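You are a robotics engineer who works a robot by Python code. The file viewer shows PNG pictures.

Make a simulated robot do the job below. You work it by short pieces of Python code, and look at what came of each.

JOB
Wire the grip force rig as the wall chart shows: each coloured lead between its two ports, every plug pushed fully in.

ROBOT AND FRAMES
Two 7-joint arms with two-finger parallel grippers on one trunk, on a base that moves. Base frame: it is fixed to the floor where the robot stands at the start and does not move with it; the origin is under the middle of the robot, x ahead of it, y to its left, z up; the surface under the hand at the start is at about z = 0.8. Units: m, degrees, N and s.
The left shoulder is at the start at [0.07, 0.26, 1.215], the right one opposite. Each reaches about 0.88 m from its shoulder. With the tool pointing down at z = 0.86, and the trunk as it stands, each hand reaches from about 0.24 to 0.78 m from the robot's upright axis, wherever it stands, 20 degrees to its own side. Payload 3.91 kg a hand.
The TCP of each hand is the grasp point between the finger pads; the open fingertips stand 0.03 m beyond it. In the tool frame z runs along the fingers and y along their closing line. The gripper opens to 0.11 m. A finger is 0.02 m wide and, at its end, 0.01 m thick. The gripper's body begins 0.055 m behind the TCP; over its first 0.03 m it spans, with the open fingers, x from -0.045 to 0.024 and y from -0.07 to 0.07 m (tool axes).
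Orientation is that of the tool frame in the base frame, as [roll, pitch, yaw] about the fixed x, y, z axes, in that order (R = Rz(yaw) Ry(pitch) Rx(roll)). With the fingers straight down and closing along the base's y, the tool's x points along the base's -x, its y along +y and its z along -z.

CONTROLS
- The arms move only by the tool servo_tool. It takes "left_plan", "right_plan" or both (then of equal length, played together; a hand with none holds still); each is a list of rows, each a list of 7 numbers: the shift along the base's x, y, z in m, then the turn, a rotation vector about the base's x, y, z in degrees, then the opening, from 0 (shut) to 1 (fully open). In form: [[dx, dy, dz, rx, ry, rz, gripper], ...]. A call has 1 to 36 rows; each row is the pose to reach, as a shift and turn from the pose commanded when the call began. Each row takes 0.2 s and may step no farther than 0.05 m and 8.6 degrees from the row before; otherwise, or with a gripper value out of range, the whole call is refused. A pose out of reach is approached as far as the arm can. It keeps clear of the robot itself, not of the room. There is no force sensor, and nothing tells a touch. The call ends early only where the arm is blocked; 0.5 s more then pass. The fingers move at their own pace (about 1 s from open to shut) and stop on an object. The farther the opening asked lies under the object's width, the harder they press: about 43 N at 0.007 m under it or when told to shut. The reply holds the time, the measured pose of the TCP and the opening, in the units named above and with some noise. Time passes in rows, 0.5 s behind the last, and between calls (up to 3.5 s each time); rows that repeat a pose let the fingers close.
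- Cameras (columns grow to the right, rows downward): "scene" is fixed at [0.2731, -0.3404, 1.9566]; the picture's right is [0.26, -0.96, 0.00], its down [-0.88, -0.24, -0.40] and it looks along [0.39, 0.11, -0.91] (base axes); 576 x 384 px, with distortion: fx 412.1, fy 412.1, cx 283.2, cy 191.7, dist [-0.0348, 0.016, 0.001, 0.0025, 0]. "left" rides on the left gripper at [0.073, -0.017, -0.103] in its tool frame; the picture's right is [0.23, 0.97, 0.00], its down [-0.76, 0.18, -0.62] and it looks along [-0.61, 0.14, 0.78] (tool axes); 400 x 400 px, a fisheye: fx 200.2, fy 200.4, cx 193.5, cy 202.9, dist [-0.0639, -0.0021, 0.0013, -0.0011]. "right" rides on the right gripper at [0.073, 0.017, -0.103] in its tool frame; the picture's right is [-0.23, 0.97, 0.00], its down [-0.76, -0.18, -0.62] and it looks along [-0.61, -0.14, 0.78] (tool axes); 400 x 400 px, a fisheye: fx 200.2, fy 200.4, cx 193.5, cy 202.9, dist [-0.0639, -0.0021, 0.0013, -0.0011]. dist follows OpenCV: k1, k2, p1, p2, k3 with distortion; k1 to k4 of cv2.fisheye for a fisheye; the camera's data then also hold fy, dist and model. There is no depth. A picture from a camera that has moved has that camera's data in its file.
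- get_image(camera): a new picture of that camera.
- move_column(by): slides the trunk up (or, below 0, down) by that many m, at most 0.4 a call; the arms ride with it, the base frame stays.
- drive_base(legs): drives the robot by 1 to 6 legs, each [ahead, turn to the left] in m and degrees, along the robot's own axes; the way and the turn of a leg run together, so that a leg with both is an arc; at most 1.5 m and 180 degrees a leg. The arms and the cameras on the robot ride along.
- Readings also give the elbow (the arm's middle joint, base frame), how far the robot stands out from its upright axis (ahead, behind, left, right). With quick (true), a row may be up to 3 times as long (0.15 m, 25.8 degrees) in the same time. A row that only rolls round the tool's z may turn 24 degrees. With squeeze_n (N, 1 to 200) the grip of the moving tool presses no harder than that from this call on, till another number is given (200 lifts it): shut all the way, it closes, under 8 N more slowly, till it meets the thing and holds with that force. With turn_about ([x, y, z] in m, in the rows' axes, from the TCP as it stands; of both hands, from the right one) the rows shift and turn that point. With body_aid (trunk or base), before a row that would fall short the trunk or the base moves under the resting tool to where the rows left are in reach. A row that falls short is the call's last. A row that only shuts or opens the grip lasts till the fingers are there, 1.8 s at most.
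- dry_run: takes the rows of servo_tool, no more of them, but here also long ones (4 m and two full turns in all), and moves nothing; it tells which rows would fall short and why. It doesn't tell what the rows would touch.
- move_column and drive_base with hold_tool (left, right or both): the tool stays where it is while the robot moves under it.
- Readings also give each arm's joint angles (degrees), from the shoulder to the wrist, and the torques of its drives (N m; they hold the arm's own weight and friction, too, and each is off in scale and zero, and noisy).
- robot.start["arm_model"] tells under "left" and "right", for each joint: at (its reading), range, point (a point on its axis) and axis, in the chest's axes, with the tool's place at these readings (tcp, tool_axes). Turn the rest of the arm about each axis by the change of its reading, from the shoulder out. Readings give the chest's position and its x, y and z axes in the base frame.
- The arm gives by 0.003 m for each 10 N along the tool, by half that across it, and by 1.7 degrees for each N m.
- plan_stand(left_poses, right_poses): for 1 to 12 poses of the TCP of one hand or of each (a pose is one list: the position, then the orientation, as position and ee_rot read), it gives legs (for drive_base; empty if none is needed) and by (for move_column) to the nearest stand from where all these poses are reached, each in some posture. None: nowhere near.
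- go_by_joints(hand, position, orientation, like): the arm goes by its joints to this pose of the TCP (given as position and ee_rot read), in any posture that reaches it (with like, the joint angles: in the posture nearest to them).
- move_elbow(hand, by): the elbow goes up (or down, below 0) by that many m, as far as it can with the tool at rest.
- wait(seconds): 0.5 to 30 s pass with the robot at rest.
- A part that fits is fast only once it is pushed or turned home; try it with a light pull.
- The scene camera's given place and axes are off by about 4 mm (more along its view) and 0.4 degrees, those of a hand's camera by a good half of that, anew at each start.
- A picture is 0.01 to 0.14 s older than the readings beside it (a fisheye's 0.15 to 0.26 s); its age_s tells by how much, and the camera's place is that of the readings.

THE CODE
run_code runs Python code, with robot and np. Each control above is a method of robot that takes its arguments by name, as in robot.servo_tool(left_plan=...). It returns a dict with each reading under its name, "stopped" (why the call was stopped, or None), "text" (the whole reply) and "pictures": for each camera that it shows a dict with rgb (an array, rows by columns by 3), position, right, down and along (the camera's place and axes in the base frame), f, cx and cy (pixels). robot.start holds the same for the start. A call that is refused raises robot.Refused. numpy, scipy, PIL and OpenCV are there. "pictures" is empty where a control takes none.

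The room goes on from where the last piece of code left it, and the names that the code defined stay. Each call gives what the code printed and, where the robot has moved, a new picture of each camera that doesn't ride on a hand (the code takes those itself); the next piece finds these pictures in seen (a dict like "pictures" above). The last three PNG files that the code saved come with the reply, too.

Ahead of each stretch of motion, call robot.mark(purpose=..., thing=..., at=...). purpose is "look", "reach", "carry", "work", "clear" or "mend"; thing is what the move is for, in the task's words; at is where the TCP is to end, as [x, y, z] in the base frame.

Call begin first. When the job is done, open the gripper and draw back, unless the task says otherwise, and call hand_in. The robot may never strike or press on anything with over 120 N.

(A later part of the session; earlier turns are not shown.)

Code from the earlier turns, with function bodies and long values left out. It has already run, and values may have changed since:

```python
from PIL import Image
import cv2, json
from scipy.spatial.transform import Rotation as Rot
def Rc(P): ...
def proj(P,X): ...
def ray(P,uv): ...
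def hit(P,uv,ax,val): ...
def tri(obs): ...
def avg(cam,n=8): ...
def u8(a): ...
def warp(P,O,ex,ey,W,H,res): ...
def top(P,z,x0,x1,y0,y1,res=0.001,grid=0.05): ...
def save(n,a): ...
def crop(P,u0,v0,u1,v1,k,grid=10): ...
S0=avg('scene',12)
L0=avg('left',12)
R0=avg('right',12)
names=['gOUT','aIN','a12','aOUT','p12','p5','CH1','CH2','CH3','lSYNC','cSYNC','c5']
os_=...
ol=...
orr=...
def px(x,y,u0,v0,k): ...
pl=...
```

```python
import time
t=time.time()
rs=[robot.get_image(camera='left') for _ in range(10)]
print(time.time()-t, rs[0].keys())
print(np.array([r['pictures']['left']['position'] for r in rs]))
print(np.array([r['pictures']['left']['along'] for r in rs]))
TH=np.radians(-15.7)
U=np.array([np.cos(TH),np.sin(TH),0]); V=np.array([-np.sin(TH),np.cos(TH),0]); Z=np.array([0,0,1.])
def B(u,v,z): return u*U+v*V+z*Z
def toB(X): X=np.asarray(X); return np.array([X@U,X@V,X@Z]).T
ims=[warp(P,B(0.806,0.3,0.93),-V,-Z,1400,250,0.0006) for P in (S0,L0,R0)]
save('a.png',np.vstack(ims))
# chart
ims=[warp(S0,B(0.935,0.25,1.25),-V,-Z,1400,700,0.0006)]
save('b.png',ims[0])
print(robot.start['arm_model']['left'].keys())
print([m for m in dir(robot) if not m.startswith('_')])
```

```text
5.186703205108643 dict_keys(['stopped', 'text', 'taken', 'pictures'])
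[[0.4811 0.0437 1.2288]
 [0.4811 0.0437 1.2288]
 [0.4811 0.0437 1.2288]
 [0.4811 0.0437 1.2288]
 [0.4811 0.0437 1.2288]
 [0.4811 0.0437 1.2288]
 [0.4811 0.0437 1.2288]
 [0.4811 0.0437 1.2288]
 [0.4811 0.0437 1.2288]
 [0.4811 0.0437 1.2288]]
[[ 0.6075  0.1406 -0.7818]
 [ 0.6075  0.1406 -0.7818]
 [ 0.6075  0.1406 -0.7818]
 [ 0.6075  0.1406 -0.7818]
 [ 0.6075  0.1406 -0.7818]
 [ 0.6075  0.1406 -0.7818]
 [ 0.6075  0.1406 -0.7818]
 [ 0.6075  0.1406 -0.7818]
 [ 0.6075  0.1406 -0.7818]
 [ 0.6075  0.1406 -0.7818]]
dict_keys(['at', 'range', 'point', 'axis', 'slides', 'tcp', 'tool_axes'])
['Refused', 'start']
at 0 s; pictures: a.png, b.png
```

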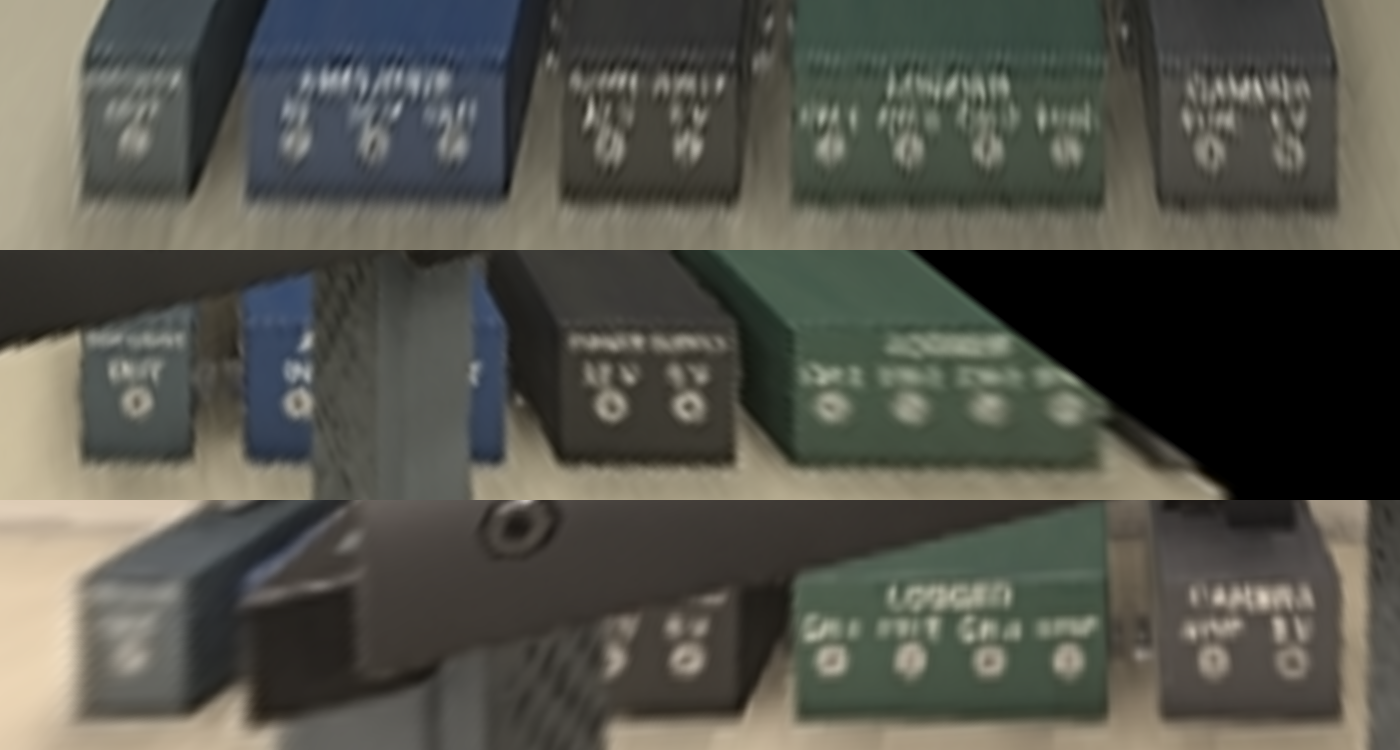

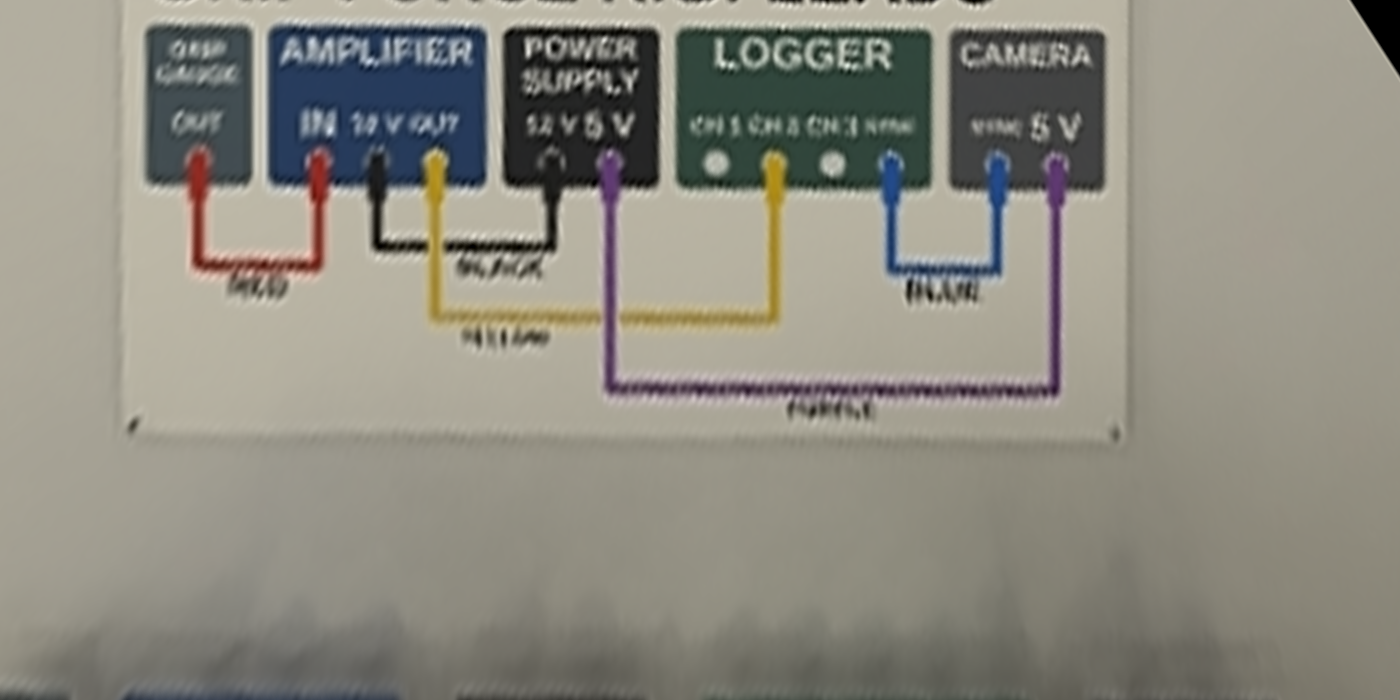

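```python
from scipy.optimize import least_squares
AM=robot.start['arm_model']
def rotm(a,t):
    a=np.asarray(a,float); a=a/np.linalg.norm(a); K=np.array([[0,-a[2],a[1]],[a[2],0,-a[0]],[-a[1],a[0],0]])
    return np.eye(3)+np.sin(t)*K+(1-np.cos(t))*K@K
def fk(h,q,full=False):
    m=AM[h]; R=np.eye(3); t=np.zeros(3); pts=[];axs=[]
    for i in range(7):
        p=np.array(m['point'][i]); a=np.array(m['axis'][i])
        pts.append(R@p+t); axs.append(R@a)
        Ri=rotm(a,np.radians(q[i]-m['at'][i]))
        t=t+R@(p-Ri@p); R=R@Ri
    p=R@np.array(m['tcp'])+t; Rt=R@np.array(m['tool_axes']).T
    return (p,Rt,np.array(pts),np.array(axs)) if full else (p,Rt)
def toolR(psi,th):
    psi=np.radians(psi)+TH; th=np.radians(th)
    f=np.array([np.cos(psi),np.sin(psi),0]); z=f*np.sin(th)-Z*np.cos(th); x=-f*np.cos(th)-Z*np.sin(th)
    return np.array([x,np.cross(z,x),z]).T
def ik(h,p,R,q0,w=0.02,it=60):
    rg=np.array(AM[h]['range']); mid=rg.mean(1); half=(rg[:,1]-rg[:,0])/2
    q=np.array(q0,float)
    for k in range(it):
        pp,RR,pts,axs=fk(h,q,True)
        e=np.r_[p-pp,0.3*Rot.from_matrix(R@RR.T).as_rotvec()]
        J=np.vstack([np.cross(axs,pp-pts).T,0.3*axs.T])
        s=(q-mid)/half
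        Wd=1/(1+ (20*np.abs(s)**12))
        Jw=J*Wd
        Jp=(Jw.T@np.linalg.inv(Jw@J.T+1e-4*np.eye(6)))
        g=-s**5*w*5 if k<it-10 else 0*s
        dq=Jp@e+(np.eye(7)-Jp@J)@g
        dq=np.degrees(dq); dq*=min(1,15/max(np.abs(dq).max(),1e-9))
        q=np.clip(q+dq,rg[:,0]+1,rg[:,1]-1)
    pp,RR=fk(h,q)
    return q,np.linalg.norm(np.r_[p-pp,0.3*Rot.from_matrix(R@RR.T).as_rotvec()]),np.abs((q-mid)/half).max()
def inchest(p,R,base):
    # base = (u,v,heading rel. bench,z)
    Rb=rotm(Z,TH+np.radians(base[2])); c=B(base[0],base[1],base[3])
    return Rb.T@(p-c),Rb.T@R
rng=np.random.default_rng(0)
def sols(h,p,R,base,n=12):
    rg=np.array(AM[h]['range']); out=[]
    pc,Rc_=inchest(p,R,base)
    for i in range(n):
        q0=rg[:,0]+(rg[:,1]-rg[:,0])*(0.1+0.8*rng.random(7))
        q,e,m=ik(h,pc,Rc_,q0)
        if e<0.002 and not any(np.abs(q-o[0]).max()<25 for o in out): out.append((q,m))
    return sorted(out,key=lambda o:o[1])
def tcp_for(c,psi,th,d=0.024): # plug centre c -> TCP
    R=toolR(psi,th); return c-R[:,2]*d,R
base=(0.1,-0.05,0,1.215)
for h,c,psi in [('left',B(0.7245,0.40,0.806),90),('left',B(0.79,-0.113,0.835),0),('left',B(0.79,0.219,0.835),0),('left',B(0.49,0.39,0.806),90),('right',B(0.7237,-0.112,0.806),-90),('right',B(0.79,-0.476,0.835),0),('right',B(0.79,0.123,0.835),0)]:
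    for th in (0,20):
        p,R=tcp_for(c,psi,th)
        print(h,toB(c).round(2),psi,th)
        for q,m in sols(h,p,R,base): print('    ',q.round(0),round(m,2),'elbow',fk(h,q,True)[2][3].round(2))
```

```text
left [0.72 0.4  0.81] 90 0
     [ 86.   4. 116.  47.  68.  14. -54.] 0.81 elbow [ 0.44  0.32 -0.04]
     [  90.   32. -128.   52.  -58.   22. -154.] 0.89 elbow [ 0.4   0.44 -0.02]
left [0.72 0.4  0.81] 90 20
     [  88.   26. -125.   54.  -70.    2. -148.] 0.86 elbow [ 0.42  0.4  -0.03]
     [ 82. -11. 105.  60.  56.  14. -52.] 0.86 elbow [ 0.44  0.22 -0.06]
     [  39.   19.  -13.   69.   10. -105.   79.] 0.92 elbow [ 0.32  0.38 -0.26]
     [  39.   17.   -2.   68.  -20. -105.  100.] 0.92 elbow [ 0.32  0.37 -0.26]
     [  78.   28.  -95.   46.  -82.  -19. -161.] 0.97 elbow [ 0.41  0.41 -0.07]
left [ 0.79 -0.11  0.84] 0 0
left [ 0.79 -0.11  0.84] 0 20
     [ 61. -17. -35.  34. -41. -73.  77.] 0.94 elbow [ 0.39  0.13 -0.15]
left [0.79 0.22 0.84] 0 0
     [  86.    5. -127.   23.  -69.   32.  116.] 0.86 elbow [ 0.45  0.27 -0.05]
     [  55.   -0.  -12.   44.   46. -103.  -38.] 0.9 elbow [ 0.4   0.25 -0.19]
left [0.79 0.22 0.84] 0 20
     [ 78.  29. -89.  68. -66. -20. 125.] 0.78 elbow [ 0.41  0.41 -0.07]
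     [ 42.   1.  12.  71. -55. -94.  43.] 0.82 elbow [ 0.34  0.27 -0.26]
     [ 37.   0.   4.  78. -13. -95.   9.] 0.83 elbow [ 0.32  0.26 -0.28]
     [  60.  -21.   42.   61.   82.  -50. -106.] 0.98 elbow [ 0.39  0.14 -0.16]
left [0.49 0.39 0.81] 90 0
     [  85.   67. -111.  115.  -68.  -12. -134.] 0.81 elbow [ 0.24  0.6  -0.03]
     [  90.   -7.  118.  115.   64.  -11. -105.] 0.81 elbow [ 0.45  0.24 -0.01]
     [ -64.  137.    7.  117.  -25.   -6. -125.] 0.98 elbow [0.33 0.52 0.1 ]
left [0.49 0.39 0.81] 90 20
     [  93.   48. -129.  119.  -76.  -22. -108.] 0.9 elbow [ 0.34  0.53 -0.  ]
     [ 95. -18. 133. 121.  30. -16. -89.] 0.95 elbow [0.44 0.16 0.01]
right [ 0.72 -0.11  0.81] -90 0
     [  86.   -5. -117.   46.  -67.   15. -125.] 0.8 elbow [ 0.44 -0.2  -0.04]
     [  44.  -13.  -24.   60.   29. -107.   88.] 0.93 elbow [ 0.34 -0.17 -0.25]
right [ 0.72 -0.11  0.81] -90 20
     [  51.  -14.  -43.   46.   27. -108.   99.] 0.94 elbow [ 0.36 -0.15 -0.21]
     [  49.  -13.  -34.   50.    0. -108.  120.] 0.94 elbow [ 0.36 -0.16 -0.22]
right [ 0.79 -0.48  0.84] 0 0
     [ 66.   8.   6.  22.  50. -87. -60.] 0.76 elbow [ 0.42 -0.32 -0.12]
right [ 0.79 -0.48  0.84] 0 20
     [ 45.  13.  24.  61. -58. -89.  30.] 0.77 elbow [ 0.35 -0.36 -0.24]
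     [ 42.   9.  23.  69. -24. -92.  -1.] 0.8 elbow [ 0.34 -0.33 -0.26]
     [ 70.  40. -69.  57. -68. -21.  97.] 0.8 elbow [ 0.36 -0.48 -0.09]
     [  78.   -7.   87.   56.   70.  -25. -134.] 0.83 elbow [ 0.44 -0.25 -0.08]
right [0.79 0.12 0.84] 0 0
right [0.79 0.12 0.84] 0 20
at 0 s; pictures: none, as the robot has not moved
```

```python
print('leg foot',toB(hit(S0,(188.5,277.5),2,0.0)), 'edge',[toB(hit(S0,p,2,0.8)).round(3) for p in [(100,211.5),(200,276),(282,329)]])
print('base front', [hit(S0,p,2,0.25).round(3) for p in [(190,343),(130,370),(240,370)]])
im=crop(S0,0,150,330,384,4,20); save('a.png',im)
def manifold(h,p,R,base,n=40):
    rg=np.array(AM[h]['range']); out=[]
    pc,Rc_=inchest(p,R,base)
    for i in range(n):
        q0=rg[:,0]+(rg[:,1]-rg[:,0])*(0.05+0.9*rng.random(7))
        q,e,m=ik(h,pc,Rc_,q0,w=0.0,it=40)
        if e<0.002 and not any(np.abs(q-o[0]).max()<18 for o in out): out.append((q,m))
    return sorted(out,key=lambda o:o[0][2])
for zz in (1.215,1.33):
  base=(0.17,-0.05,0,zz)
  for h,c,psi in [('left',B(0.7245,0.40,0.806),90),('left',B(0.79,-0.113,0.835),0),('left',B(0.57,0.13,0.806),90)]:
    for th in (15,):
        p,R=tcp_for(c,psi,th)
        print(zz,h,toB(c).round(2),psi,th)
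        for q,m in manifold(h,p,R,base): print('    ',q.round(0),round(m,2),'elbow',fk(h,q,True)[2][3].round(2))
```

```text
leg foot [4.80246414e-01 3.48220354e-01 2.22044605e-16] edge [array([0.452, 0.452, 0.8  ]), array([0.449, 0.077, 0.8  ]), array([ 0.446, -0.195,  0.8  ])]
base front [array([0.279, 0.04 , 0.25 ]), array([0.125, 0.23 , 0.25 ]), array([ 0.239, -0.178,  0.25 ])]
1.215 left [0.72 0.4  0.81] 90 15
     [  82.   42. -102.   76.  -80.  -14. -145.] 0.95 elbow [ 0.37  0.49 -0.05]
     [  28.   21.   -7.   87.   17. -114.   71.] 0.99 elbow [ 0.26  0.39 -0.3 ]
     [  28.   13.   12.   87.  -22. -114.   93.] 0.99 elbow [ 0.27  0.35 -0.31]
     [ 67. -16.  73.  75.  82. -16. -53.] 0.97 elbow [ 0.42  0.19 -0.14]
     [ 84. -16. 107.  82.  57.   3. -67.] 0.91 elbow [ 0.44  0.19 -0.05]
     [ 94. -11. 127.  85.  39.  10. -77.] 0.87 elbow [0.45 0.21 0.01]
     [101.  -4. 146.  87.  20.  15. -88.] 0.99 elbow [0.45 0.25 0.05]
1.215 left [ 0.79 -0.11  0.84] 0 15
     [  83.  -15. -101.   46.  -71.  -12.  151.] 0.91 elbow [ 0.42  0.13 -0.05]
     [ 44. -22. -40.  58.  46. -95.  -1.] 0.99 elbow [ 0.33  0.1  -0.23]
     [ 43. -19. -28.  64. -16. -97.  50.] 0.95 elbow [ 0.33  0.12 -0.24]
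     [ 54. -18. -25.  46. -70. -87. 101.] 0.95 elbow [ 0.37  0.13 -0.18]
1.215 left [0.57 0.13 0.81] 90 15
     [ 101.    2. -139.  117.  -56.   -5.  -72.] 0.94 elbow [0.45 0.25 0.05]
     [  86.   13. -115.  115.  -83.  -11.  -76.] 0.99 elbow [ 0.44  0.31 -0.04]
1.33 left [0.72 0.4  0.81] 90 15
     [  82.   29. -138.   66.  -49.    1. -136.] 0.94 elbow [ 0.4   0.43 -0.07]
     [  71.   35. -108.   60.  -65.  -13. -151.] 0.88 elbow [ 0.38  0.45 -0.12]
     [  61.   36.  -83.   56.  -73.  -27. -162.] 0.94 elbow [ 0.36  0.46 -0.15]
     [ 41.  29. -22.  52. -82. -69. 171.] 0.99 elbow [ 0.31  0.43 -0.24]
     [ 32.  10.  -9.  58.  70. -88.  21.] 0.84 elbow [ 0.29  0.32 -0.3 ]
     [ 24.  16.  -1.  72.   1. -95.  83.] 0.82 elbow [ 0.24  0.36 -0.32]
     [ 29.  18.   7.  63. -58. -92. 133.] 0.8 elbow [ 0.27  0.38 -0.3 ]
     [ 50.  -9.  53.  55.  76. -34. -24.] 0.9 elbow [ 0.37  0.23 -0.23]
     [ 68. -12. 101.  64.  55.  -3. -50.] 0.87 elbow [ 0.42  0.21 -0.15]
     [ 76. -10. 120.  67.  42.   6. -62.] 0.84 elbow [ 0.43  0.22 -0.11]
1.33 left [ 0.79 -0.11  0.84] 0 15
     [ 65. -22. -84.  17. -58. -28. 119.] 0.99 elbow [ 0.38  0.09 -0.14]
     [ 61. -18. -66.  24. -54. -45. 107.] 0.94 elbow [ 0.38  0.12 -0.16]
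     [ 40. -19. -35.  46.  -2. -77.  41.] 0.95 elbow [ 0.32  0.12 -0.25]
     [ 39. -22. -32.  45.  18. -76.  21.] 0.99 elbow [ 0.31  0.1  -0.25]
1.33 left [0.57 0.13 0.81] 90 15
     [  77.    8. -128.   99.  -68.  -17.  -86.] 0.87 elbow [ 0.43  0.29 -0.1 ]
     [  11.   13.  -43.  103.   14. -114.  117.] 0.99 elbow [ 0.17  0.32 -0.36]
at 0 s; pictures: a.png
```

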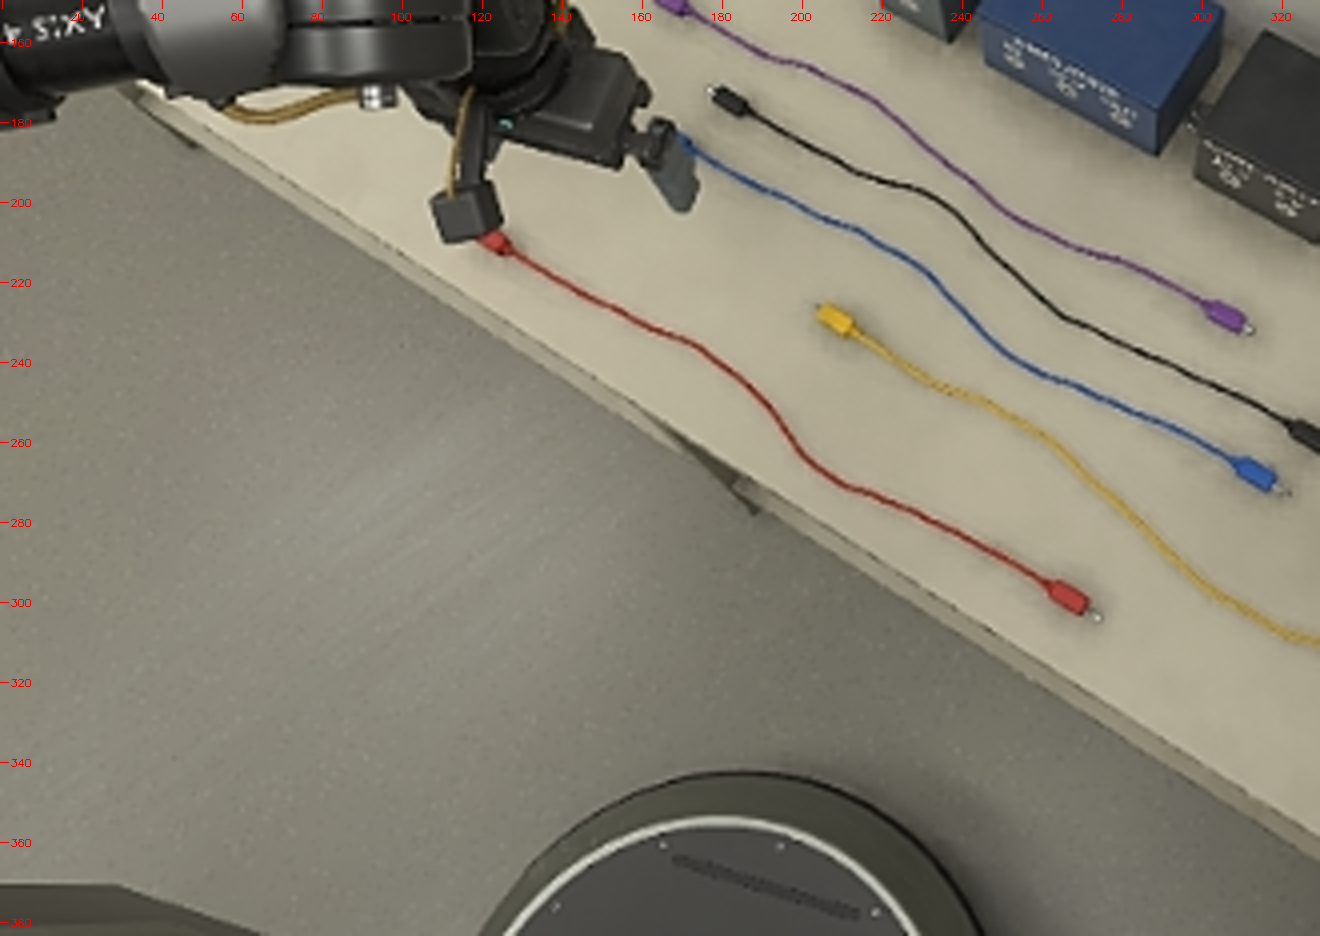

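```python
def Rof(e): return Rot.from_euler('xyz',e,degrees=True).as_matrix()
def eul(R): return Rot.from_matrix(R).as_euler('xyz',degrees=True)
st=robot.start
def row(p0,R0_,p,R,g): return list(p-p0)+list(np.degrees(Rot.from_matrix(R@R0_.T).as_rotvec()))+[g]
for h,c,psi in [('left',B(0.63,0.32,0.83),90),('right',B(0.63,-0.19,0.83),-90)]:
  for th in (0,20):
    p,R=tcp_for(c,psi,th)
    p2,R2=tcp_for(B(0.7,0.1 if h=='left' else -0.3,0.85),0,th)
    p0=np.array(st[h+'_position']); R00=Rof(st[h+'_ee_rot'])
    r=robot.dry_run(**{h+'_plan':[row(p0,R00,p,R,0.4),row(p0,R00,p2,R2,0.4)]})
    print(h,th,r)
```

```text
left 0 {'stopped': None, 'text': 'left hand would fall short: row 1, 2 (row 1: joint 5, 7 at its end (1 is at the shoulder); short by 0.243 m and 58.0 degrees; no clear posture reaches the last pose from here; it does with the base 0.2 m ahead and 0.0 to the left; with body_aid the robot looks for a place from which the rows are in reach)', 'left hand would fall short': 'row 1, 2 (row 1: joint 5, 7 at its end (1 is at the shoulder); short by 0.243 m and 58.0 degrees; no clear posture reaches the last pose from here; it does with the base 0.2 m ahead and 0.0 to the left; with body_aid the robot looks for a place from which the rows are in reach)', 'pictures': {}}
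left 20 {'stopped': None, 'text': 'left hand would fall short: row 1, 2 (row 1: joint 5, 7 at its end (1 is at the shoulder); short by 0.258 m and 64.0 degrees; another posture of the arm reaches the last pose; with body_aid the robot looks for a place from which the rows are in reach)', 'left hand would fall short': 'row 1, 2 (row 1: joint 5, 7 at its end (1 is at the shoulder); short by 0.258 m and 64.0 degrees; another posture of the arm reaches the last pose; with body_aid the robot looks for a place from which the rows are in reach)', 'pictures': {}}
right 0 {'stopped': None, 'text': 'right hand would fall short: row 1, 2 (row 1: joint 5, 7 at its end (1 is at the shoulder); short by 0.217 m and 69.0 degrees; another posture of the arm reaches the last pose; with body_aid the robot looks for a place from which the rows are in reach)', 'right hand would fall short': 'row 1, 2 (row 1: joint 5, 7 at its end (1 is at the shoulder); short by 0.217 m and 69.0 degrees; another posture of the arm reaches the last pose; with body_aid the robot looks for a place from which the rows are in reach)', 'pictures': {}}
right 20 {'stopped': None, 'text': 'right hand would fall short: row 1, 2 (row 1: joint 7 at its end (1 is at the shoulder); short by 0.237 m and 76.0 degrees; another posture of the arm reaches the last pose; with body_aid the robot looks for a place from which the rows are in reach)', 'right hand would fall short': 'row 1, 2 (row 1: joint 7 at its end (1 is at the shoulder); short by 0.237 m and 76.0 degrees; another posture of the arm reaches the last pose; with body_aid the robot looks for a place from which the rows are in reach)', 'pictures': {}}
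at 0 s; pictures: scene
```

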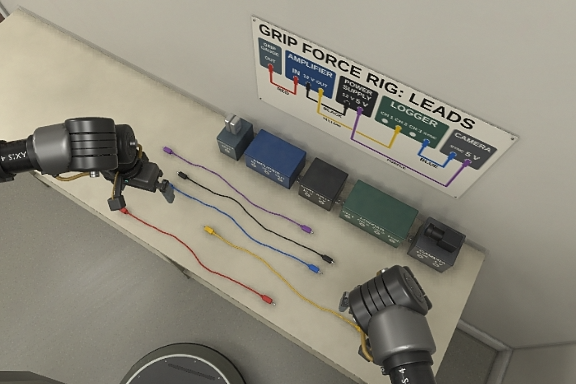

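```python
ports={'gOUT':0.219,'aIN':0.123,'a12':0.076,'aOUT':0.029,'p12':-0.066,'p5':-0.113,'CH2':-0.246,'lSYNC':-0.341,'cSYNC':-0.428,'c5':-0.476}
plugs={'purL':(0.7245,0.40,90),'purR':(0.7237,-0.112,-90),'blkL':(0.677,0.306,90),'blkR':(0.6757,-0.209,-90),'bluL':(0.631,0.323,90),'bluR':(0.632,-0.189,-90),'yelL':(0.573,0.132,90),'yelR':(0.552,-0.38,-90),'redL':(0.492,0.393,90),'redR':(0.492,-0.12,-90)}
def margin(h,q):
    rg=np.array(AM[h]['range']); m=np.minimum(q-rg[:,0],rg[:,1]-q); m[3]=min(m[3],(q[3]-10)/2); return m.min(),int(m.argmin())+1
def down(h,c,psi,th,base):
    p,R=tcp_for(c,psi,th); pc,Rc_=inchest(p,R,base)
    s=1 if h=='left' else -1
    best=(-99,0,None)
    for q0 in ([30,10,0,70,0,-90,s*psi],[40,10,-20,60,-40,-70,s*psi+40]):
        q,e,m=ik(h,pc,Rc_,q0,it=30,w=0.05)
        if e<0.002 and abs(q[2])<75 and q[5]<-30:
            mm=margin(h,q)
            if mm[0]>best[0]: best=(mm[0],mm[1],q)
    return best
t=time.time()
for bu in (0.12,0.2):
 for zz in (1.3,1.4):
  for th in (0,15,30):
    base=(bu,-0.03,0,zz); s=''
    for n,(u,v,psi) in plugs.items():
        b=down('left' if psi>0 else 'right',B(u,v,0.806),psi,th,base); s+=' %s %d/%d'%(n,b[0],b[1])
    s+='\n      '
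    for n,h in [('gOUT','left'),('a12','left'),('aOUT','left'),('p5','left'),('aIN','right'),('p12','right'),('CH2','right'),('cSYNC','right'),('c5','right')]:
        b=down(h,B(0.793,ports[n],0.835),0,th,base); s+=' %s %d/%d'%(n,b[0],b[1])
    print(bu,zz,th,s)
print(time.time()-t)
```

```text
0.12 1.3 0  purL 19/4 purR 12/2 blkL 9/6 blkR 9/6 bluL 6/6 bluR 6/6 yelL 3/6 yelR 2/6 redL 1/6 redR 1/6
       gOUT 19/4 a12 12/4 aOUT 4/4 p5 -99/0 aIN -99/0 p12 1/4 CH2 18/4 cSYNC 14/4 c5 10/4
0.12 1.3 15  purL 20/6 purR 12/2 blkL 10/6 blkR 7/6 bluL 6/6 bluR 3/6 yelL -99/0 yelR 2/6 redL 5/6 redR -99/0
       gOUT 25/4 a12 21/2 aOUT 17/2 p5 -99/0 aIN -99/0 p12 15/2 CH2 24/4 cSYNC 26/4 c5 23/4
0.12 1.3 30  purL 19/6 purR 7/2 blkL 7/6 blkR 3/6 bluL 4/6 bluR -99/0 yelL -99/0 yelR -99/0 redL 3/6 redR -99/0
       gOUT 33/4 a12 28/2 aOUT 24/2 p5 7/2 aIN -99/0 p12 22/2 CH2 33/4 cSYNC 29/4 c5 29/4
0.12 1.4 0  purL 11/4 purR 10/4 blkL 26/4 blkR 20/2 bluL 25/6 bluR 19/2 yelL 21/6 yelR 20/6 redL 19/6 redR 19/6
       gOUT -99/0 a12 -99/0 aOUT -99/0 p5 -99/0 aIN -99/0 p12 -99/0 CH2 -99/0 cSYNC -99/0 c5 -99/0
0.12 1.4 15  purL 14/4 purR -99/0 blkL 25/4 blkR 22/2 bluL 24/6 bluR 21/6 yelL 16/6 yelR 20/6 redL 23/6 redR 11/6
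       gOUT 18/4 a12 12/4 aOUT 5/4 p5 -99/0 aIN -99/0 p12 0/4 CH2 18/4 cSYNC 14/4 c5 9/4
0.12 1.4 30  purL 12/4 purR -99/0 blkL 23/4 blkR 16/4 bluL 21/6 bluR 18/6 yelL 10/6 yelR 16/6 redL 19/6 redR 3/6
       gOUT 25/4 a12 21/4 aOUT 18/4 p5 -99/0 aIN -99/0 p12 16/4 CH2 25/4 cSYNC 22/4 c5 18/4
0.2 1.3 0  purL 9/6 purR 9/6 blkL 3/6 blkR 3/6 bluL 2/6 bluR 2/6 yelL 1/6 yelR -99/0 redL 1/6 redR -99/0
       gOUT 8/6 a12 10/6 aOUT 10/2 p5 -99/0 aIN -99/0 p12 10/2 CH2 8/6 cSYNC 10/6 c5 13/6
0.2 1.3 15  purL 11/6 purR 5/6 blkL 4/6 blkR -99/0 bluL 3/6 bluR -99/0 yelL -99/0 yelR 1/6 redL 7/6 redR -99/0
       gOUT 18/6 a12 19/2 aOUT 16/2 p5 6/2 aIN -99/0 p12 14/2 CH2 19/6 cSYNC 19/6 c5 21/6
0.2 1.3 30  purL 10/6 purR 1/6 blkL 1/6 blkR -99/0 bluL -99/0 bluR -99/0 yelL -99/0 yelR -99/0 redL 4/6 redR -99/0
       gOUT 33/2 a12 31/2 aOUT 28/2 p5 14/2 aIN 3/2 p12 26/2 CH2 33/2 cSYNC 21/5 c5 21/2
0.2 1.4 0  purL 27/4 purR 15/2 blkL 22/6 blkR 20/2 bluL 20/6 bluR 20/6 yelL 19/6 yelR 19/6 redL 18/2 redR 19/6
       gOUT 22/2 a12 15/2 aOUT 13/2 p5 -99/0 aIN -99/0 p12 10/4 CH2 20/2 cSYNC 21/4 c5 18/4
0.2 1.4 15  purL 28/4 purR 15/2 blkL 21/6 blkR 17/6 bluL 20/6 bluR 15/6 yelL 12/6 yelR 19/6 redL 25/6 redR 8/6
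       gOUT 29/4 a12 25/2 aOUT 21/2 p5 2/2 aIN -99/0 p12 19/2 CH2 29/4 cSYNC 28/4 c5 26/4
0.2 1.4 30  purL 27/4 purR 9/2 blkL 17/6 blkR 12/6 bluL 16/6 bluR 8/6 yelL 4/6 yelR 13/6 redL 20/6 redR -99/0
       gOUT 35/4 a12 32/4 aOUT 29/2 p5 10/2 aIN -99/0 p12 26/2 CH2 35/4 cSYNC 31/4 c5 29/2
9.558788537979126
at 0 s; pictures: none, as the robot has not moved
```

```python
leads={'pur':('p5','c5'),'blu':('lSYNC','cSYNC'),'blk':('a12','p12'),'yel':('aOUT','CH2'),'red':('gOUT','aIN')}
th=12
for bu,bv,zz in [(0.22,-0.07,1.39)]:
  for hd in (-45,-35,-25,-15,-8,0,10,20,30):
    base=(bu,bv,hd,zz); s=''
    for n,(a,b_) in leads.items():
        u,v,psi=plugs[n+'L']; m1=down('left',B(u,v,0.806),psi,th,base)
        u,v,psi=plugs[n+'R']; m2=down('right',B(u,v,0.806),psi,th,base)
        m3=down('left',B(0.793,ports[a],0.835),0,th,base); m4=down('right',B(0.793,ports[b_],0.835),0,th,base)
        s+=' | %s %3d %3d : %3d %3d'%(n,m1[0],m2[0],m3[0],m4[0])
    print(hd,s)
save('a.png',np.hstack([crop(S0,205,100,275,170,10),crop(S0,400,205,470,275,10)]))
save('b.png',np.hstack([crop(R0,320,195,390,265,10),crop(R0,120,190,190,260,10)]))
```

```text
-45  | pur -99 -99 :  23 -99 | blu  15 -99 :  26 -99 | blk  19 -99 :  19 -99 | yel  22  15 :  22 -99 | red -99 -99 : -99 -99
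-35  | pur  27 -99 :  24 -99 | blu  18 -99 :  19 -99 | blk  23 -99 :  23 -99 | yel  20  20 :  24 -99 | red -99 -99 :  21 -99
-25  | pur  26 -99 :  26   5 | blu  23   8 :   3   8 | blk  21   5 :  25 -99 | yel  17  18 :  25   4 | red  10 -99 :  24 -99
-15  | pur  26 -99 :  23  20 | blu  21  16 : -99  22 | blk  20  14 :  27 -99 | yel  14  16 :  28  18 | red  15 -99 :  28 -99
-8  | pur  27   6 :  18  26 | blu  20  15 : -99  24 | blk  20  18 :  28   6 | yel  13  16 :  26  23 | red  21   9 :  30 -99
0  | pur  28  13 :  11  28 | blu  20  13 : -99  29 | blk  20  15 :  26  15 | yel  13  17 :  23  27 | red  25   7 :  30 -99
10  | pur  24  17 : -99  28 | blu  21  11 : -99  28 | blk  23  13 :  20  22 | yel  13  19 :  16  28 | red  23   7 :  24 -99
20  | pur  15  13 : -99  28 | blu  24  11 : -99  27 | blk  26  12 :   9  27 | yel  15  22 :   3  26 | red  22   7 :  17  13
30  | pur -99  11 : -99  24 | blu  23  12 : -99  24 | blk  18  13 : -99  24 | yel  18  22 : -99  23 | red  23   8 :   0  22
at 0 s; pictures: a.png, b.png
```

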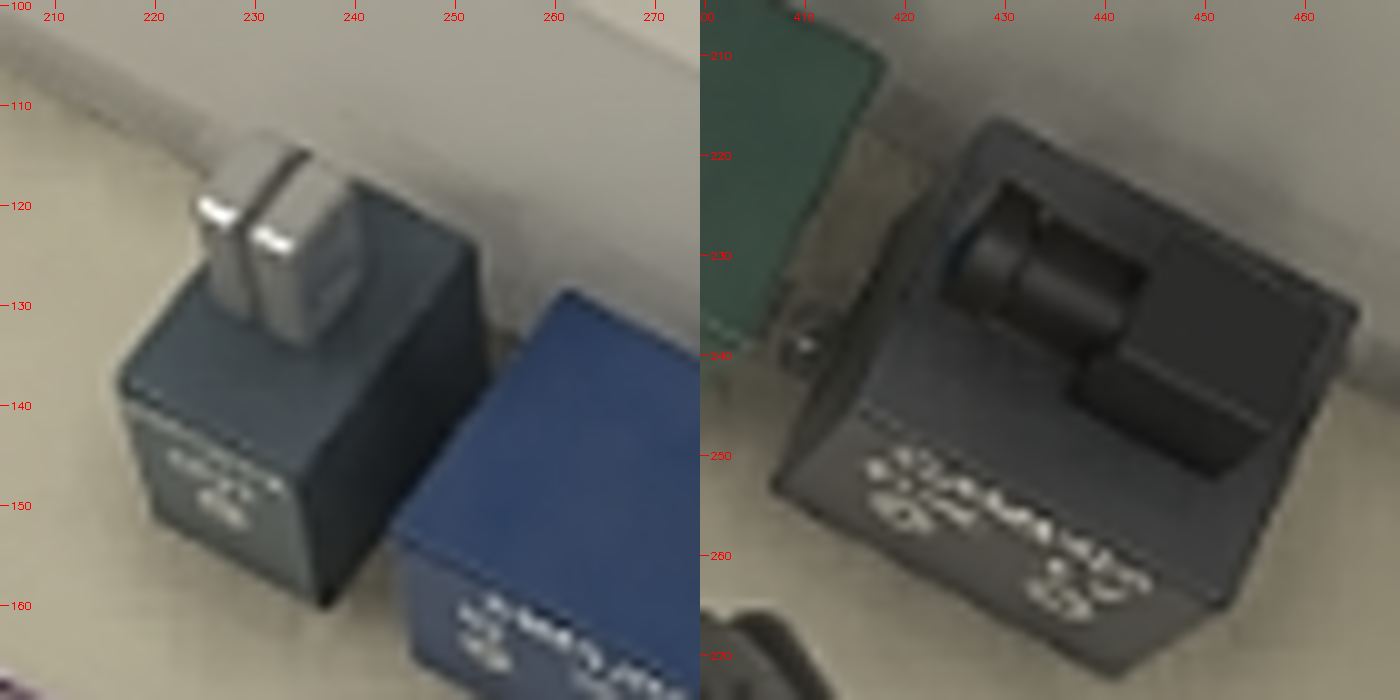

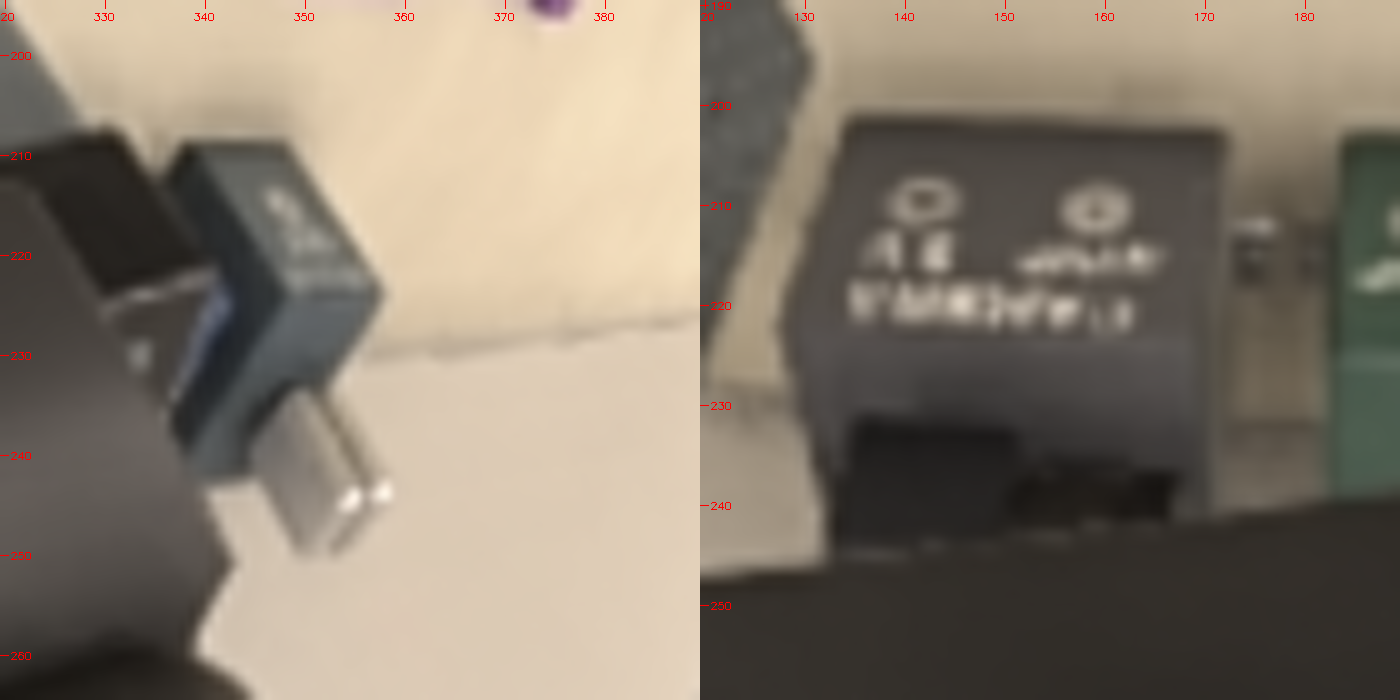

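```python
print('handle',toB(tri([(S0,(226.2,120.3)),(R0,(358,243.7))])[0]),toB(tri([(S0,(231.8,123.5)),(R0,(354.5,244.3))])[0]))
print('camblock',toB(tri([(S0,(436.3,243.8)),(R0,(151.5,232.5))])[0]),toB(tri([(S0,(451.2,252.2)),(R0,(135,231.7))])[0]), toB(hit(S0,(456.5,246.8),2,0.925)))
print('right wall',toB(hit(S0,(503,355),2,0.0)),toB(hit(S0,(488,380),2,0.0)), toB(hit(R0,(90,145),2,0.0)),toB(hit(R0,(88,50),2,0.0)))
print('bench right end',toB(hit(R0,(90,74),2,0.8)),toB(hit(R0,(105,190),2,0.8)), 'back',toB(hit(S0,(487,252),2,0.8)))
TILT=12
Rw=rotm(Z,-TH)  # bench axes -> chest axes when square
trav={}
for h,pc,psi in [('left',np.array([0.42,0.37,0.97-1.39]),90),('right',np.array([0.43,-0.12,0.97-1.39]),-90)]:
    R=rotm([0,1,0],np.radians(-22))@Rw@toolR(psi,TILT)
    q,e,m=ik(h,pc,R,[25,10,0,80,0,-90,90],w=0.05)
    print(h,q.round(0),e,margin(h,q),fk(h,q,True)[2][3].round(2))
    trav[h]=(pc,R,q)
    q0=np.array(AM[h]['at'])
    print(np.array([fk(h,q0+(q-q0)*s)[0] for s in np.linspace(0,1,8)]).round(2))
```

```text
handle [0.8457659  0.23595391 0.94501861] [0.84720236 0.21633362 0.94281216]
camblock [ 0.84438307 -0.44530151  0.87815574] [ 0.84133208 -0.48871917  0.88184703] [ 0.84256252 -0.48520133  0.925     ]
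right wall [ 0.91666002 -1.05562875  0.        ] [ 0.78502045 -1.03302308  0.        ] [ 0.93810351 -1.08116134  0.        ] [ 0.21027366 -1.04631433  0.        ]
bench right end [ 0.4430052  -0.58751098  0.8       ] [ 0.7680543  -0.58870033  0.8       ] back [ 0.93245225 -0.59532714  0.8       ]
left [ -6.  16.  -2. 124.  11. -98.  87.] 3.755127595749759e-16 (np.float64(17.473767948302253), 6) [ 0.07  0.36 -0.37]
[[ 0.55  0.06 -0.09]
 [ 0.54 -0.05 -0.16]
 [ 0.53 -0.13 -0.17]
 [ 0.56 -0.15 -0.14]
 [ 0.61 -0.07 -0.15]
 [ 0.63  0.08 -0.22]
 [ 0.57  0.24 -0.33]
 [ 0.42  0.37 -0.42]]
right [  24.   18.  -62.  116.   12. -112.  141.] 2.9760322569316345e-16 (np.float64(3.128845828133379), 6) [ 0.23 -0.35 -0.33]
[[ 0.42 -0.48 -0.09]
 [ 0.45 -0.54 -0.16]
 [ 0.47 -0.56 -0.24]
 [ 0.49 -0.55 -0.31]
 [ 0.5  -0.48 -0.38]
 [ 0.5  -0.38 -0.43]
 [ 0.48 -0.25 -0.44]
 [ 0.43 -0.12 -0.42]]
at 0 s; pictures: none, as the robot has not moved
```

```python
for h,pc,psi,lean in [('left',np.array([0.45,0.36,0.98-1.39]),90,20),('right',np.array([0.48,-0.15,0.97-1.39]),-90,25)]:
    R=rotm([0,1,0],np.radians(-lean))@Rw@toolR(psi,TILT)
    q,e,m=ik(h,pc,R,[25,10,0,80,0,-90,90],w=0.05)
    print(h,q.round(0),e,margin(h,q),fk(h,q,True)[2][3].round(2))
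    trav[h]=(pc,R,q)
def show(r,hs=('left','right')):
    if r.get('stopped'): print('STOPPED:',r['stopped'])
    for h in hs:
        if h+'_position' in r:
            print(h,'uvz',toB(r[h+'_position']).round(4),'rot',r[h+'_ee_rot'],'w',r[h+'_grip_width'],'q',r[h+'_joint angles'])
    print('t',r.get('time_s'),'base',r.get('robot x, y, heading'),'chest',r.get('chest position'))
robot.mark(purpose='reach',thing='purple lead',at=list(B(0.7245,0.40,0.83)))
r=robot.move_column(by=0.175); show(r)
cz=r['chest position'][2]
for h in ('right','left'):
    pc,R,q=trav[h]
    try:
        r=robot.go_by_joints(hand=h,position=list(pc+np.array([0,0,1.39])),orientation=list(eul(R)),like=list(q)); show(r)
    except robot.Refused as e:
        print('refused',h,e); break
print(r['text'])
```

```text
left [   1.   15.   -3.  121.    7. -102.   90.] 2.218237467717996e-16 (np.float64(13.050375934281874), 6) [ 0.11  0.36 -0.37]
right [  26.   20.  -59.  111.   19. -105.  131.] 4.100609387610493e-16 (np.float64(9.623043875525397), 6) [ 0.24 -0.37 -0.32]
left uvz [0.5178 0.2101 1.3006] rot [180.0, 0.0, 179.9] w 0.1101 q [118.5, 4.0, -105.1, 78.1, -83.7, 30.5, 161.9]
right uvz [ 0.5393 -0.3495  1.3021] rot [179.9, -0.1, 179.9] w 0.1099 q [-21.4, 130.1, 19.9, 111.0, -68.7, 31.6, 131.9]
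t 2.8 base [-0.0005, -0.0021, -0.1] chest [0.0009, -0.0006, 1.3901]
left uvz [0.5168 0.209  1.3009] rot [180.0, 0.0, 179.9] w 0.1101 q [118.5, 4.1, -105.1, 78.2, -83.7, 30.4, 162.0]
right uvz [ 0.5029 -0.0155  0.9704] rot [154.6, 10.8, 84.7] w 0.1099 q [25.3, 19.9, -58.1, 111.3, 16.9, -105.5, 132.1]
t 7.1 base [-0.0005, -0.0021, -0.1] chest [0.0008, 0.0, 1.3906]
left uvz [0.3364 0.4688 0.9794] rot [-159.5, 11.4, -85.7] w 0.1101 q [0.9, 15.5, -3.0, 120.7, 7.2, -101.9, 90.9]
right uvz [ 0.5014 -0.0143  0.9682] rot [154.5, 10.8, 84.7] w 0.1099 q [25.8, 20.1, -59.1, 111.2, 18.5, -105.5, 131.4]
t 11.8 base [-0.0005, -0.0021, -0.1] chest [0.0011, 0.0005, 1.3909]
time_s: 11.8
left_position: [0.4507, 0.3603, 0.9794]
left_ee_rot: [-159.5, 11.4, -85.7]
left_grip_width: 0.1101
left_joint angles: [0.9, 15.5, -3.0, 120.7, 7.2, -101.9, 90.9]
left_joint torques: [11.08, 4.38, 2.32, 5.74, 0.18, 0.29, 0.06]
left_elbow: [0.1099, 0.3572, 1.0248]
right_position: [0.4788, -0.1494, 0.9682]
right_ee_rot: [154.5, 10.8, 84.7]
right_grip_width: 0.1099
right_joint angles: [25.8, 20.1, -59.1, 111.2, 18.5, -105.5, 131.4]
right_joint torques: [12.81, 0.96, 4.49, 5.4, 0.29, 0.09, 0.21]
right_elbow: [0.2444, -0.3637, 1.0702]
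trunk travel left (down, up): [-0.9, 0.04]
robot x, y, heading: [-0.0005, -0.0021, -0.1]
stands out: [0.553, 0.284, 0.423, 0.438]
chest position: [0.0011, 0.0005, 1.3909]
chest axes: [[1.0, 0.0, -0.0002], [0.0, 1.0, -0.0001], [0.0002, 0.0001, 1.0]]
at 12 s; pictures: scene
```

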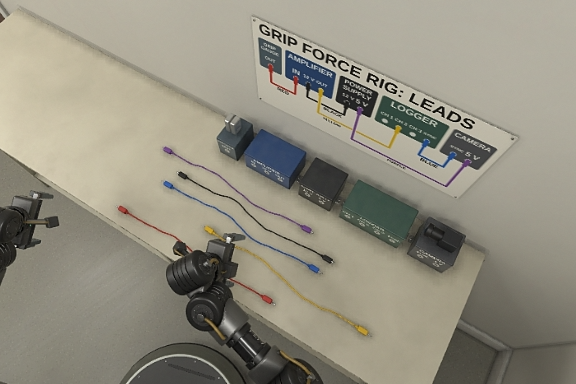

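```python
S1=avg('scene',6); L1=avg('left',4); R1=avg('right',4)
robot.mark(purpose='reach',thing='purple lead',at=list(B(0.67,0.29,0.98)))
r=robot.drive_base(legs=[[0.0,-33.3],[0.231,0.0],[0.0,17.7]]); show(r); print(r['text'][:200])
L2=avg('left',4); R2=avg('right',4)
save('a.png',np.hstack([crop(L2,0,0,400,400,2,0),crop(R2,0,0,400,400,2,0)]))
print(toB(r['chest position']))
```

```text
STOPPED: stopped in leg 2: the robot was blocked (the scanner: something stands in the base's way); the commanded pose is now the measured one
left uvz [0.7208 0.1485 0.9801] rot [-159.5, 11.5, -119.1] w 0.1101 q [0.9, 15.5, -3.0, 120.6, 7.2, -101.8, 90.9]
right uvz [ 0.5949 -0.3454  0.9713] rot [154.5, 10.8, 51.4] w 0.1099 q [25.8, 20.1, -59.1, 111.2, 18.5, -105.5, 131.4]
t 19.4 base [0.1625, -0.1044, -33.2] chest [0.1609, -0.1057, 1.3905]
time_s: 19.4
left_position: [0.7341, -0.0521, 0.9801]
left_ee_rot: [-159.5, 11.5, -119.1]
left_grip_width: 0.1101
left_joint angles: [0.9, 15.5, -3.0, 120.6, 7.2, -101.8, 90.9]
left_joint torques: [10
[ 0.18349957 -0.05821691  1.3905    ]
at 19 s; pictures: scene, a.png
```

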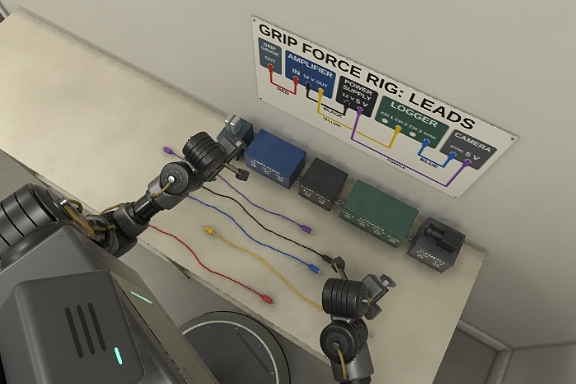

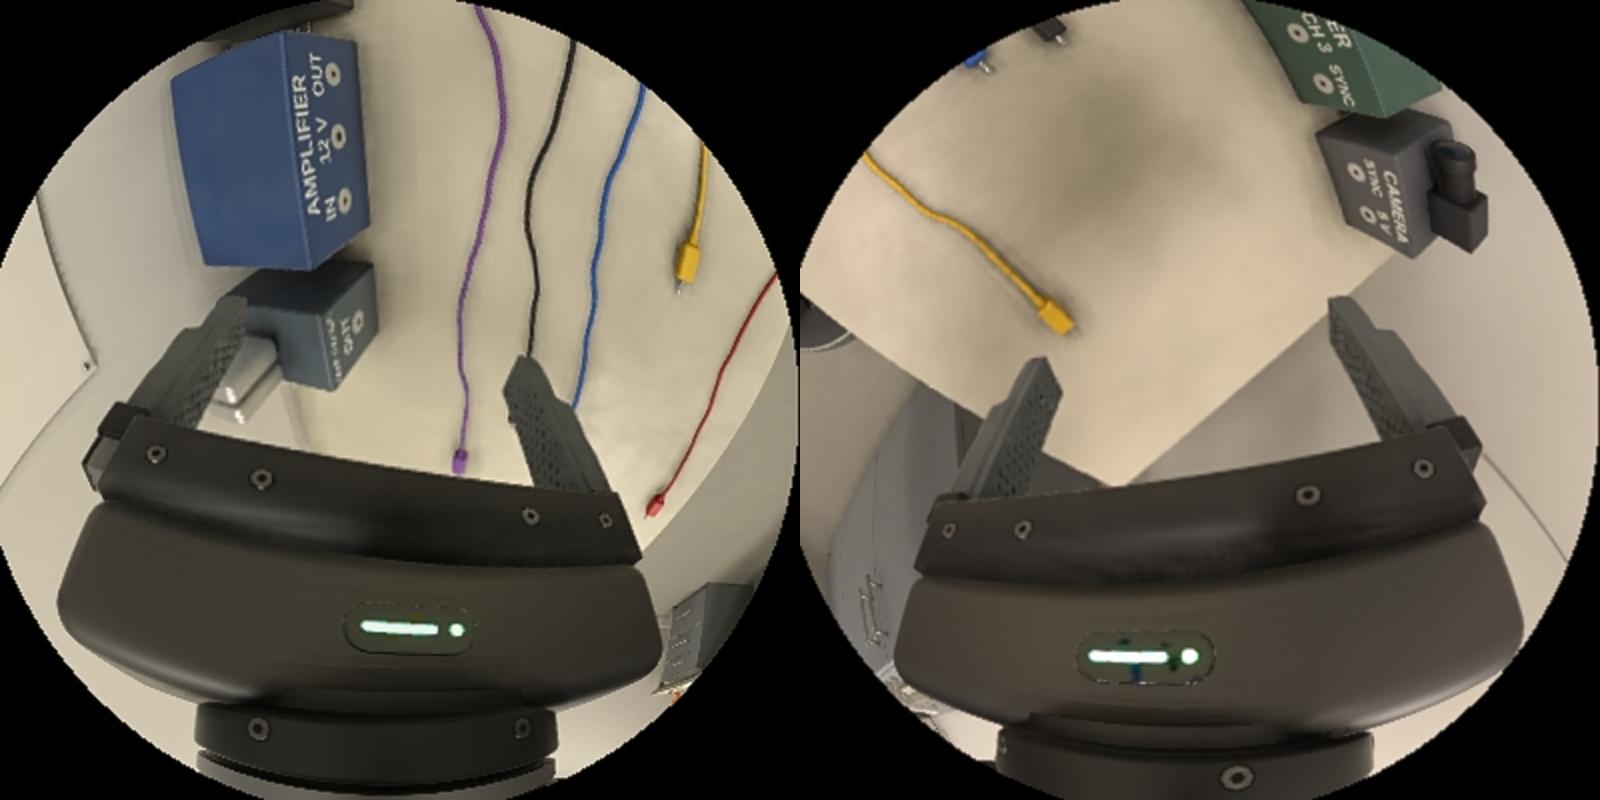

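```python
th=12
for bu,bv,zz in [(0.185,-0.057,1.39),(0.185,-0.057,1.35)]:
  print(zz)
  for hd in (-45,-38,-30,-17,-10,-5,0,10,20,27):
    base=(bu,bv,hd,zz); s=''
    for n,(a,b_) in leads.items():
        u,v,psi=plugs[n+'L']; m1=down('left',B(u,v,0.806),psi,th,base)
        u,v,psi=plugs[n+'R']; m2=down('right',B(u,v,0.806),psi,th,base)
        m3=down('left',B(0.793,ports[a],0.835),0,th,base); m4=down('right',B(0.793,ports[b_],0.835),0,th,base)
        s+=' | %s %3d %3d : %3d %3d'%(n,m1[0],m2[0],m3[0],m4[0])
    print(hd,s)
save('a.png',np.hstack([crop(L2,320,105,370,155,14),crop(R2,105,135,155,185,14)]))
```

```text
1.39
-45  | pur -99 -99 :  24 -99 | blu  18 -99 :  22 -99 | blk  23 -99 :  22 -99 | yel  21  12 :  24 -99 | red -99 -99 :  23 -99
-38  | pur  28 -99 :  25 -99 | blu  21 -99 :  16 -99 | blk  22 -99 :  25 -99 | yel  19  17 :  25 -99 | red -99 -99 :  24 -99
-30  | pur  27 -99 :  28 -99 | blu  22 -99 : -99 -99 | blk  21 -99 :  26 -99 | yel  16  21 :  26 -99 | red  11  11 :  26 -99
-17  | pur  27 -99 :  23   6 | blu  20  12 : -99  10 | blk  20  10 :  30 -99 | yel  13  18 :  30   9 | red  18  12 :  30 -99
-10  | pur  28 -99 :  18  17 | blu  20  18 : -99  19 | blk  20  16 :  30 -99 | yel  13  17 :  28  17 | red  24  10 :  30 -99
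-5  | pur  28   7 :  12  22 | blu  20  16 : -99  24 | blk  21  20 :  28   7 | yel  13  17 :  25  22 | red  24   9 :  29 -99
0  | pur  26  12 :   4  25 | blu  20  15 : -99  27 | blk  22  18 :  24  14 | yel  13  17 :  21  26 | red  23   9 :  26 -99
10  | pur  19  20 : -99  30 | blu  22  13 : -99  29 | blk  25  15 :  14  23 | yel  14  18 :  10  32 | red  22   8 :  20 -99
20  | pur   0  15 : -99  28 | blu  26  12 : -99  28 | blk  21  13 : -99  28 | yel  17  21 : -99  29 | red  22   8 :   6  13
27  | pur -99  14 : -99  27 | blu  22  12 : -99  28 | blk  15  13 : -99  27 | yel  15  23 : -99  26 | red  23   8 : -99  20
1.35
-45  | pur -99 -99 :  16 -99 | blu  17 -99 :  26 -99 | blk  16 -99 :  17 -99 | yel  15  12 :  17 -99 | red -99 -99 :  17 -99
-38  | pur  20 -99 :  18 -99 | blu  16 -99 :  20 -99 | blk  15 -99 :  17 -99 | yel  12  17 :  17 -99 | red  13 -99 :  17 -99
-30  | pur  19 -99 :  20 -99 | blu  15   2 :  10 -99 | blk  14 -99 :  18 -99 | yel   9  14 :  18 -99 | red  16   8 :  18 -99
-17  | pur  19 -99 :  21  14 | blu  13  13 : -99  17 | blk  13  11 :  21 -99 | yel   6  11 :  21  13 | red  19   5 :  20 -99
-10  | pur  20   3 :  17  22 | blu  13  11 : -99  24 | blk  13  15 :  23   2 | yel   5  10 :  23  20 | red  18   3 :  23 -99
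-5  | pur  21   8 :  13  26 | blu  13   9 : -99  25 | blk  14  12 :  24   9 | yel   5  10 :  22  23 | red  17   2 :  26 -99
0  | pur  23  13 :   7  28 | blu  13   7 : -99  27 | blk  14  10 :  22  15 | yel   6  10 :  20  25 | red  16   2 :  29 -99
10  | pur  24  12 : -99  27 | blu  15   5 : -99  24 | blk  17   8 :  16  21 | yel   7  11 :  12  23 | red  14   1 :  22 -99
20  | pur  14   8 : -99  21 | blu  18   5 : -99  20 | blk  23   6 :   3  22 | yel  10  14 : -99  20 | red  15   1 :  14  14
27  | pur -99   6 : -99  20 | blu  21   5 : -99  19 | blk  17   6 : -99  19 | yel  12  16 : -99  19 | red  15   2 :   0  20
at 19 s; pictures: a.png
```

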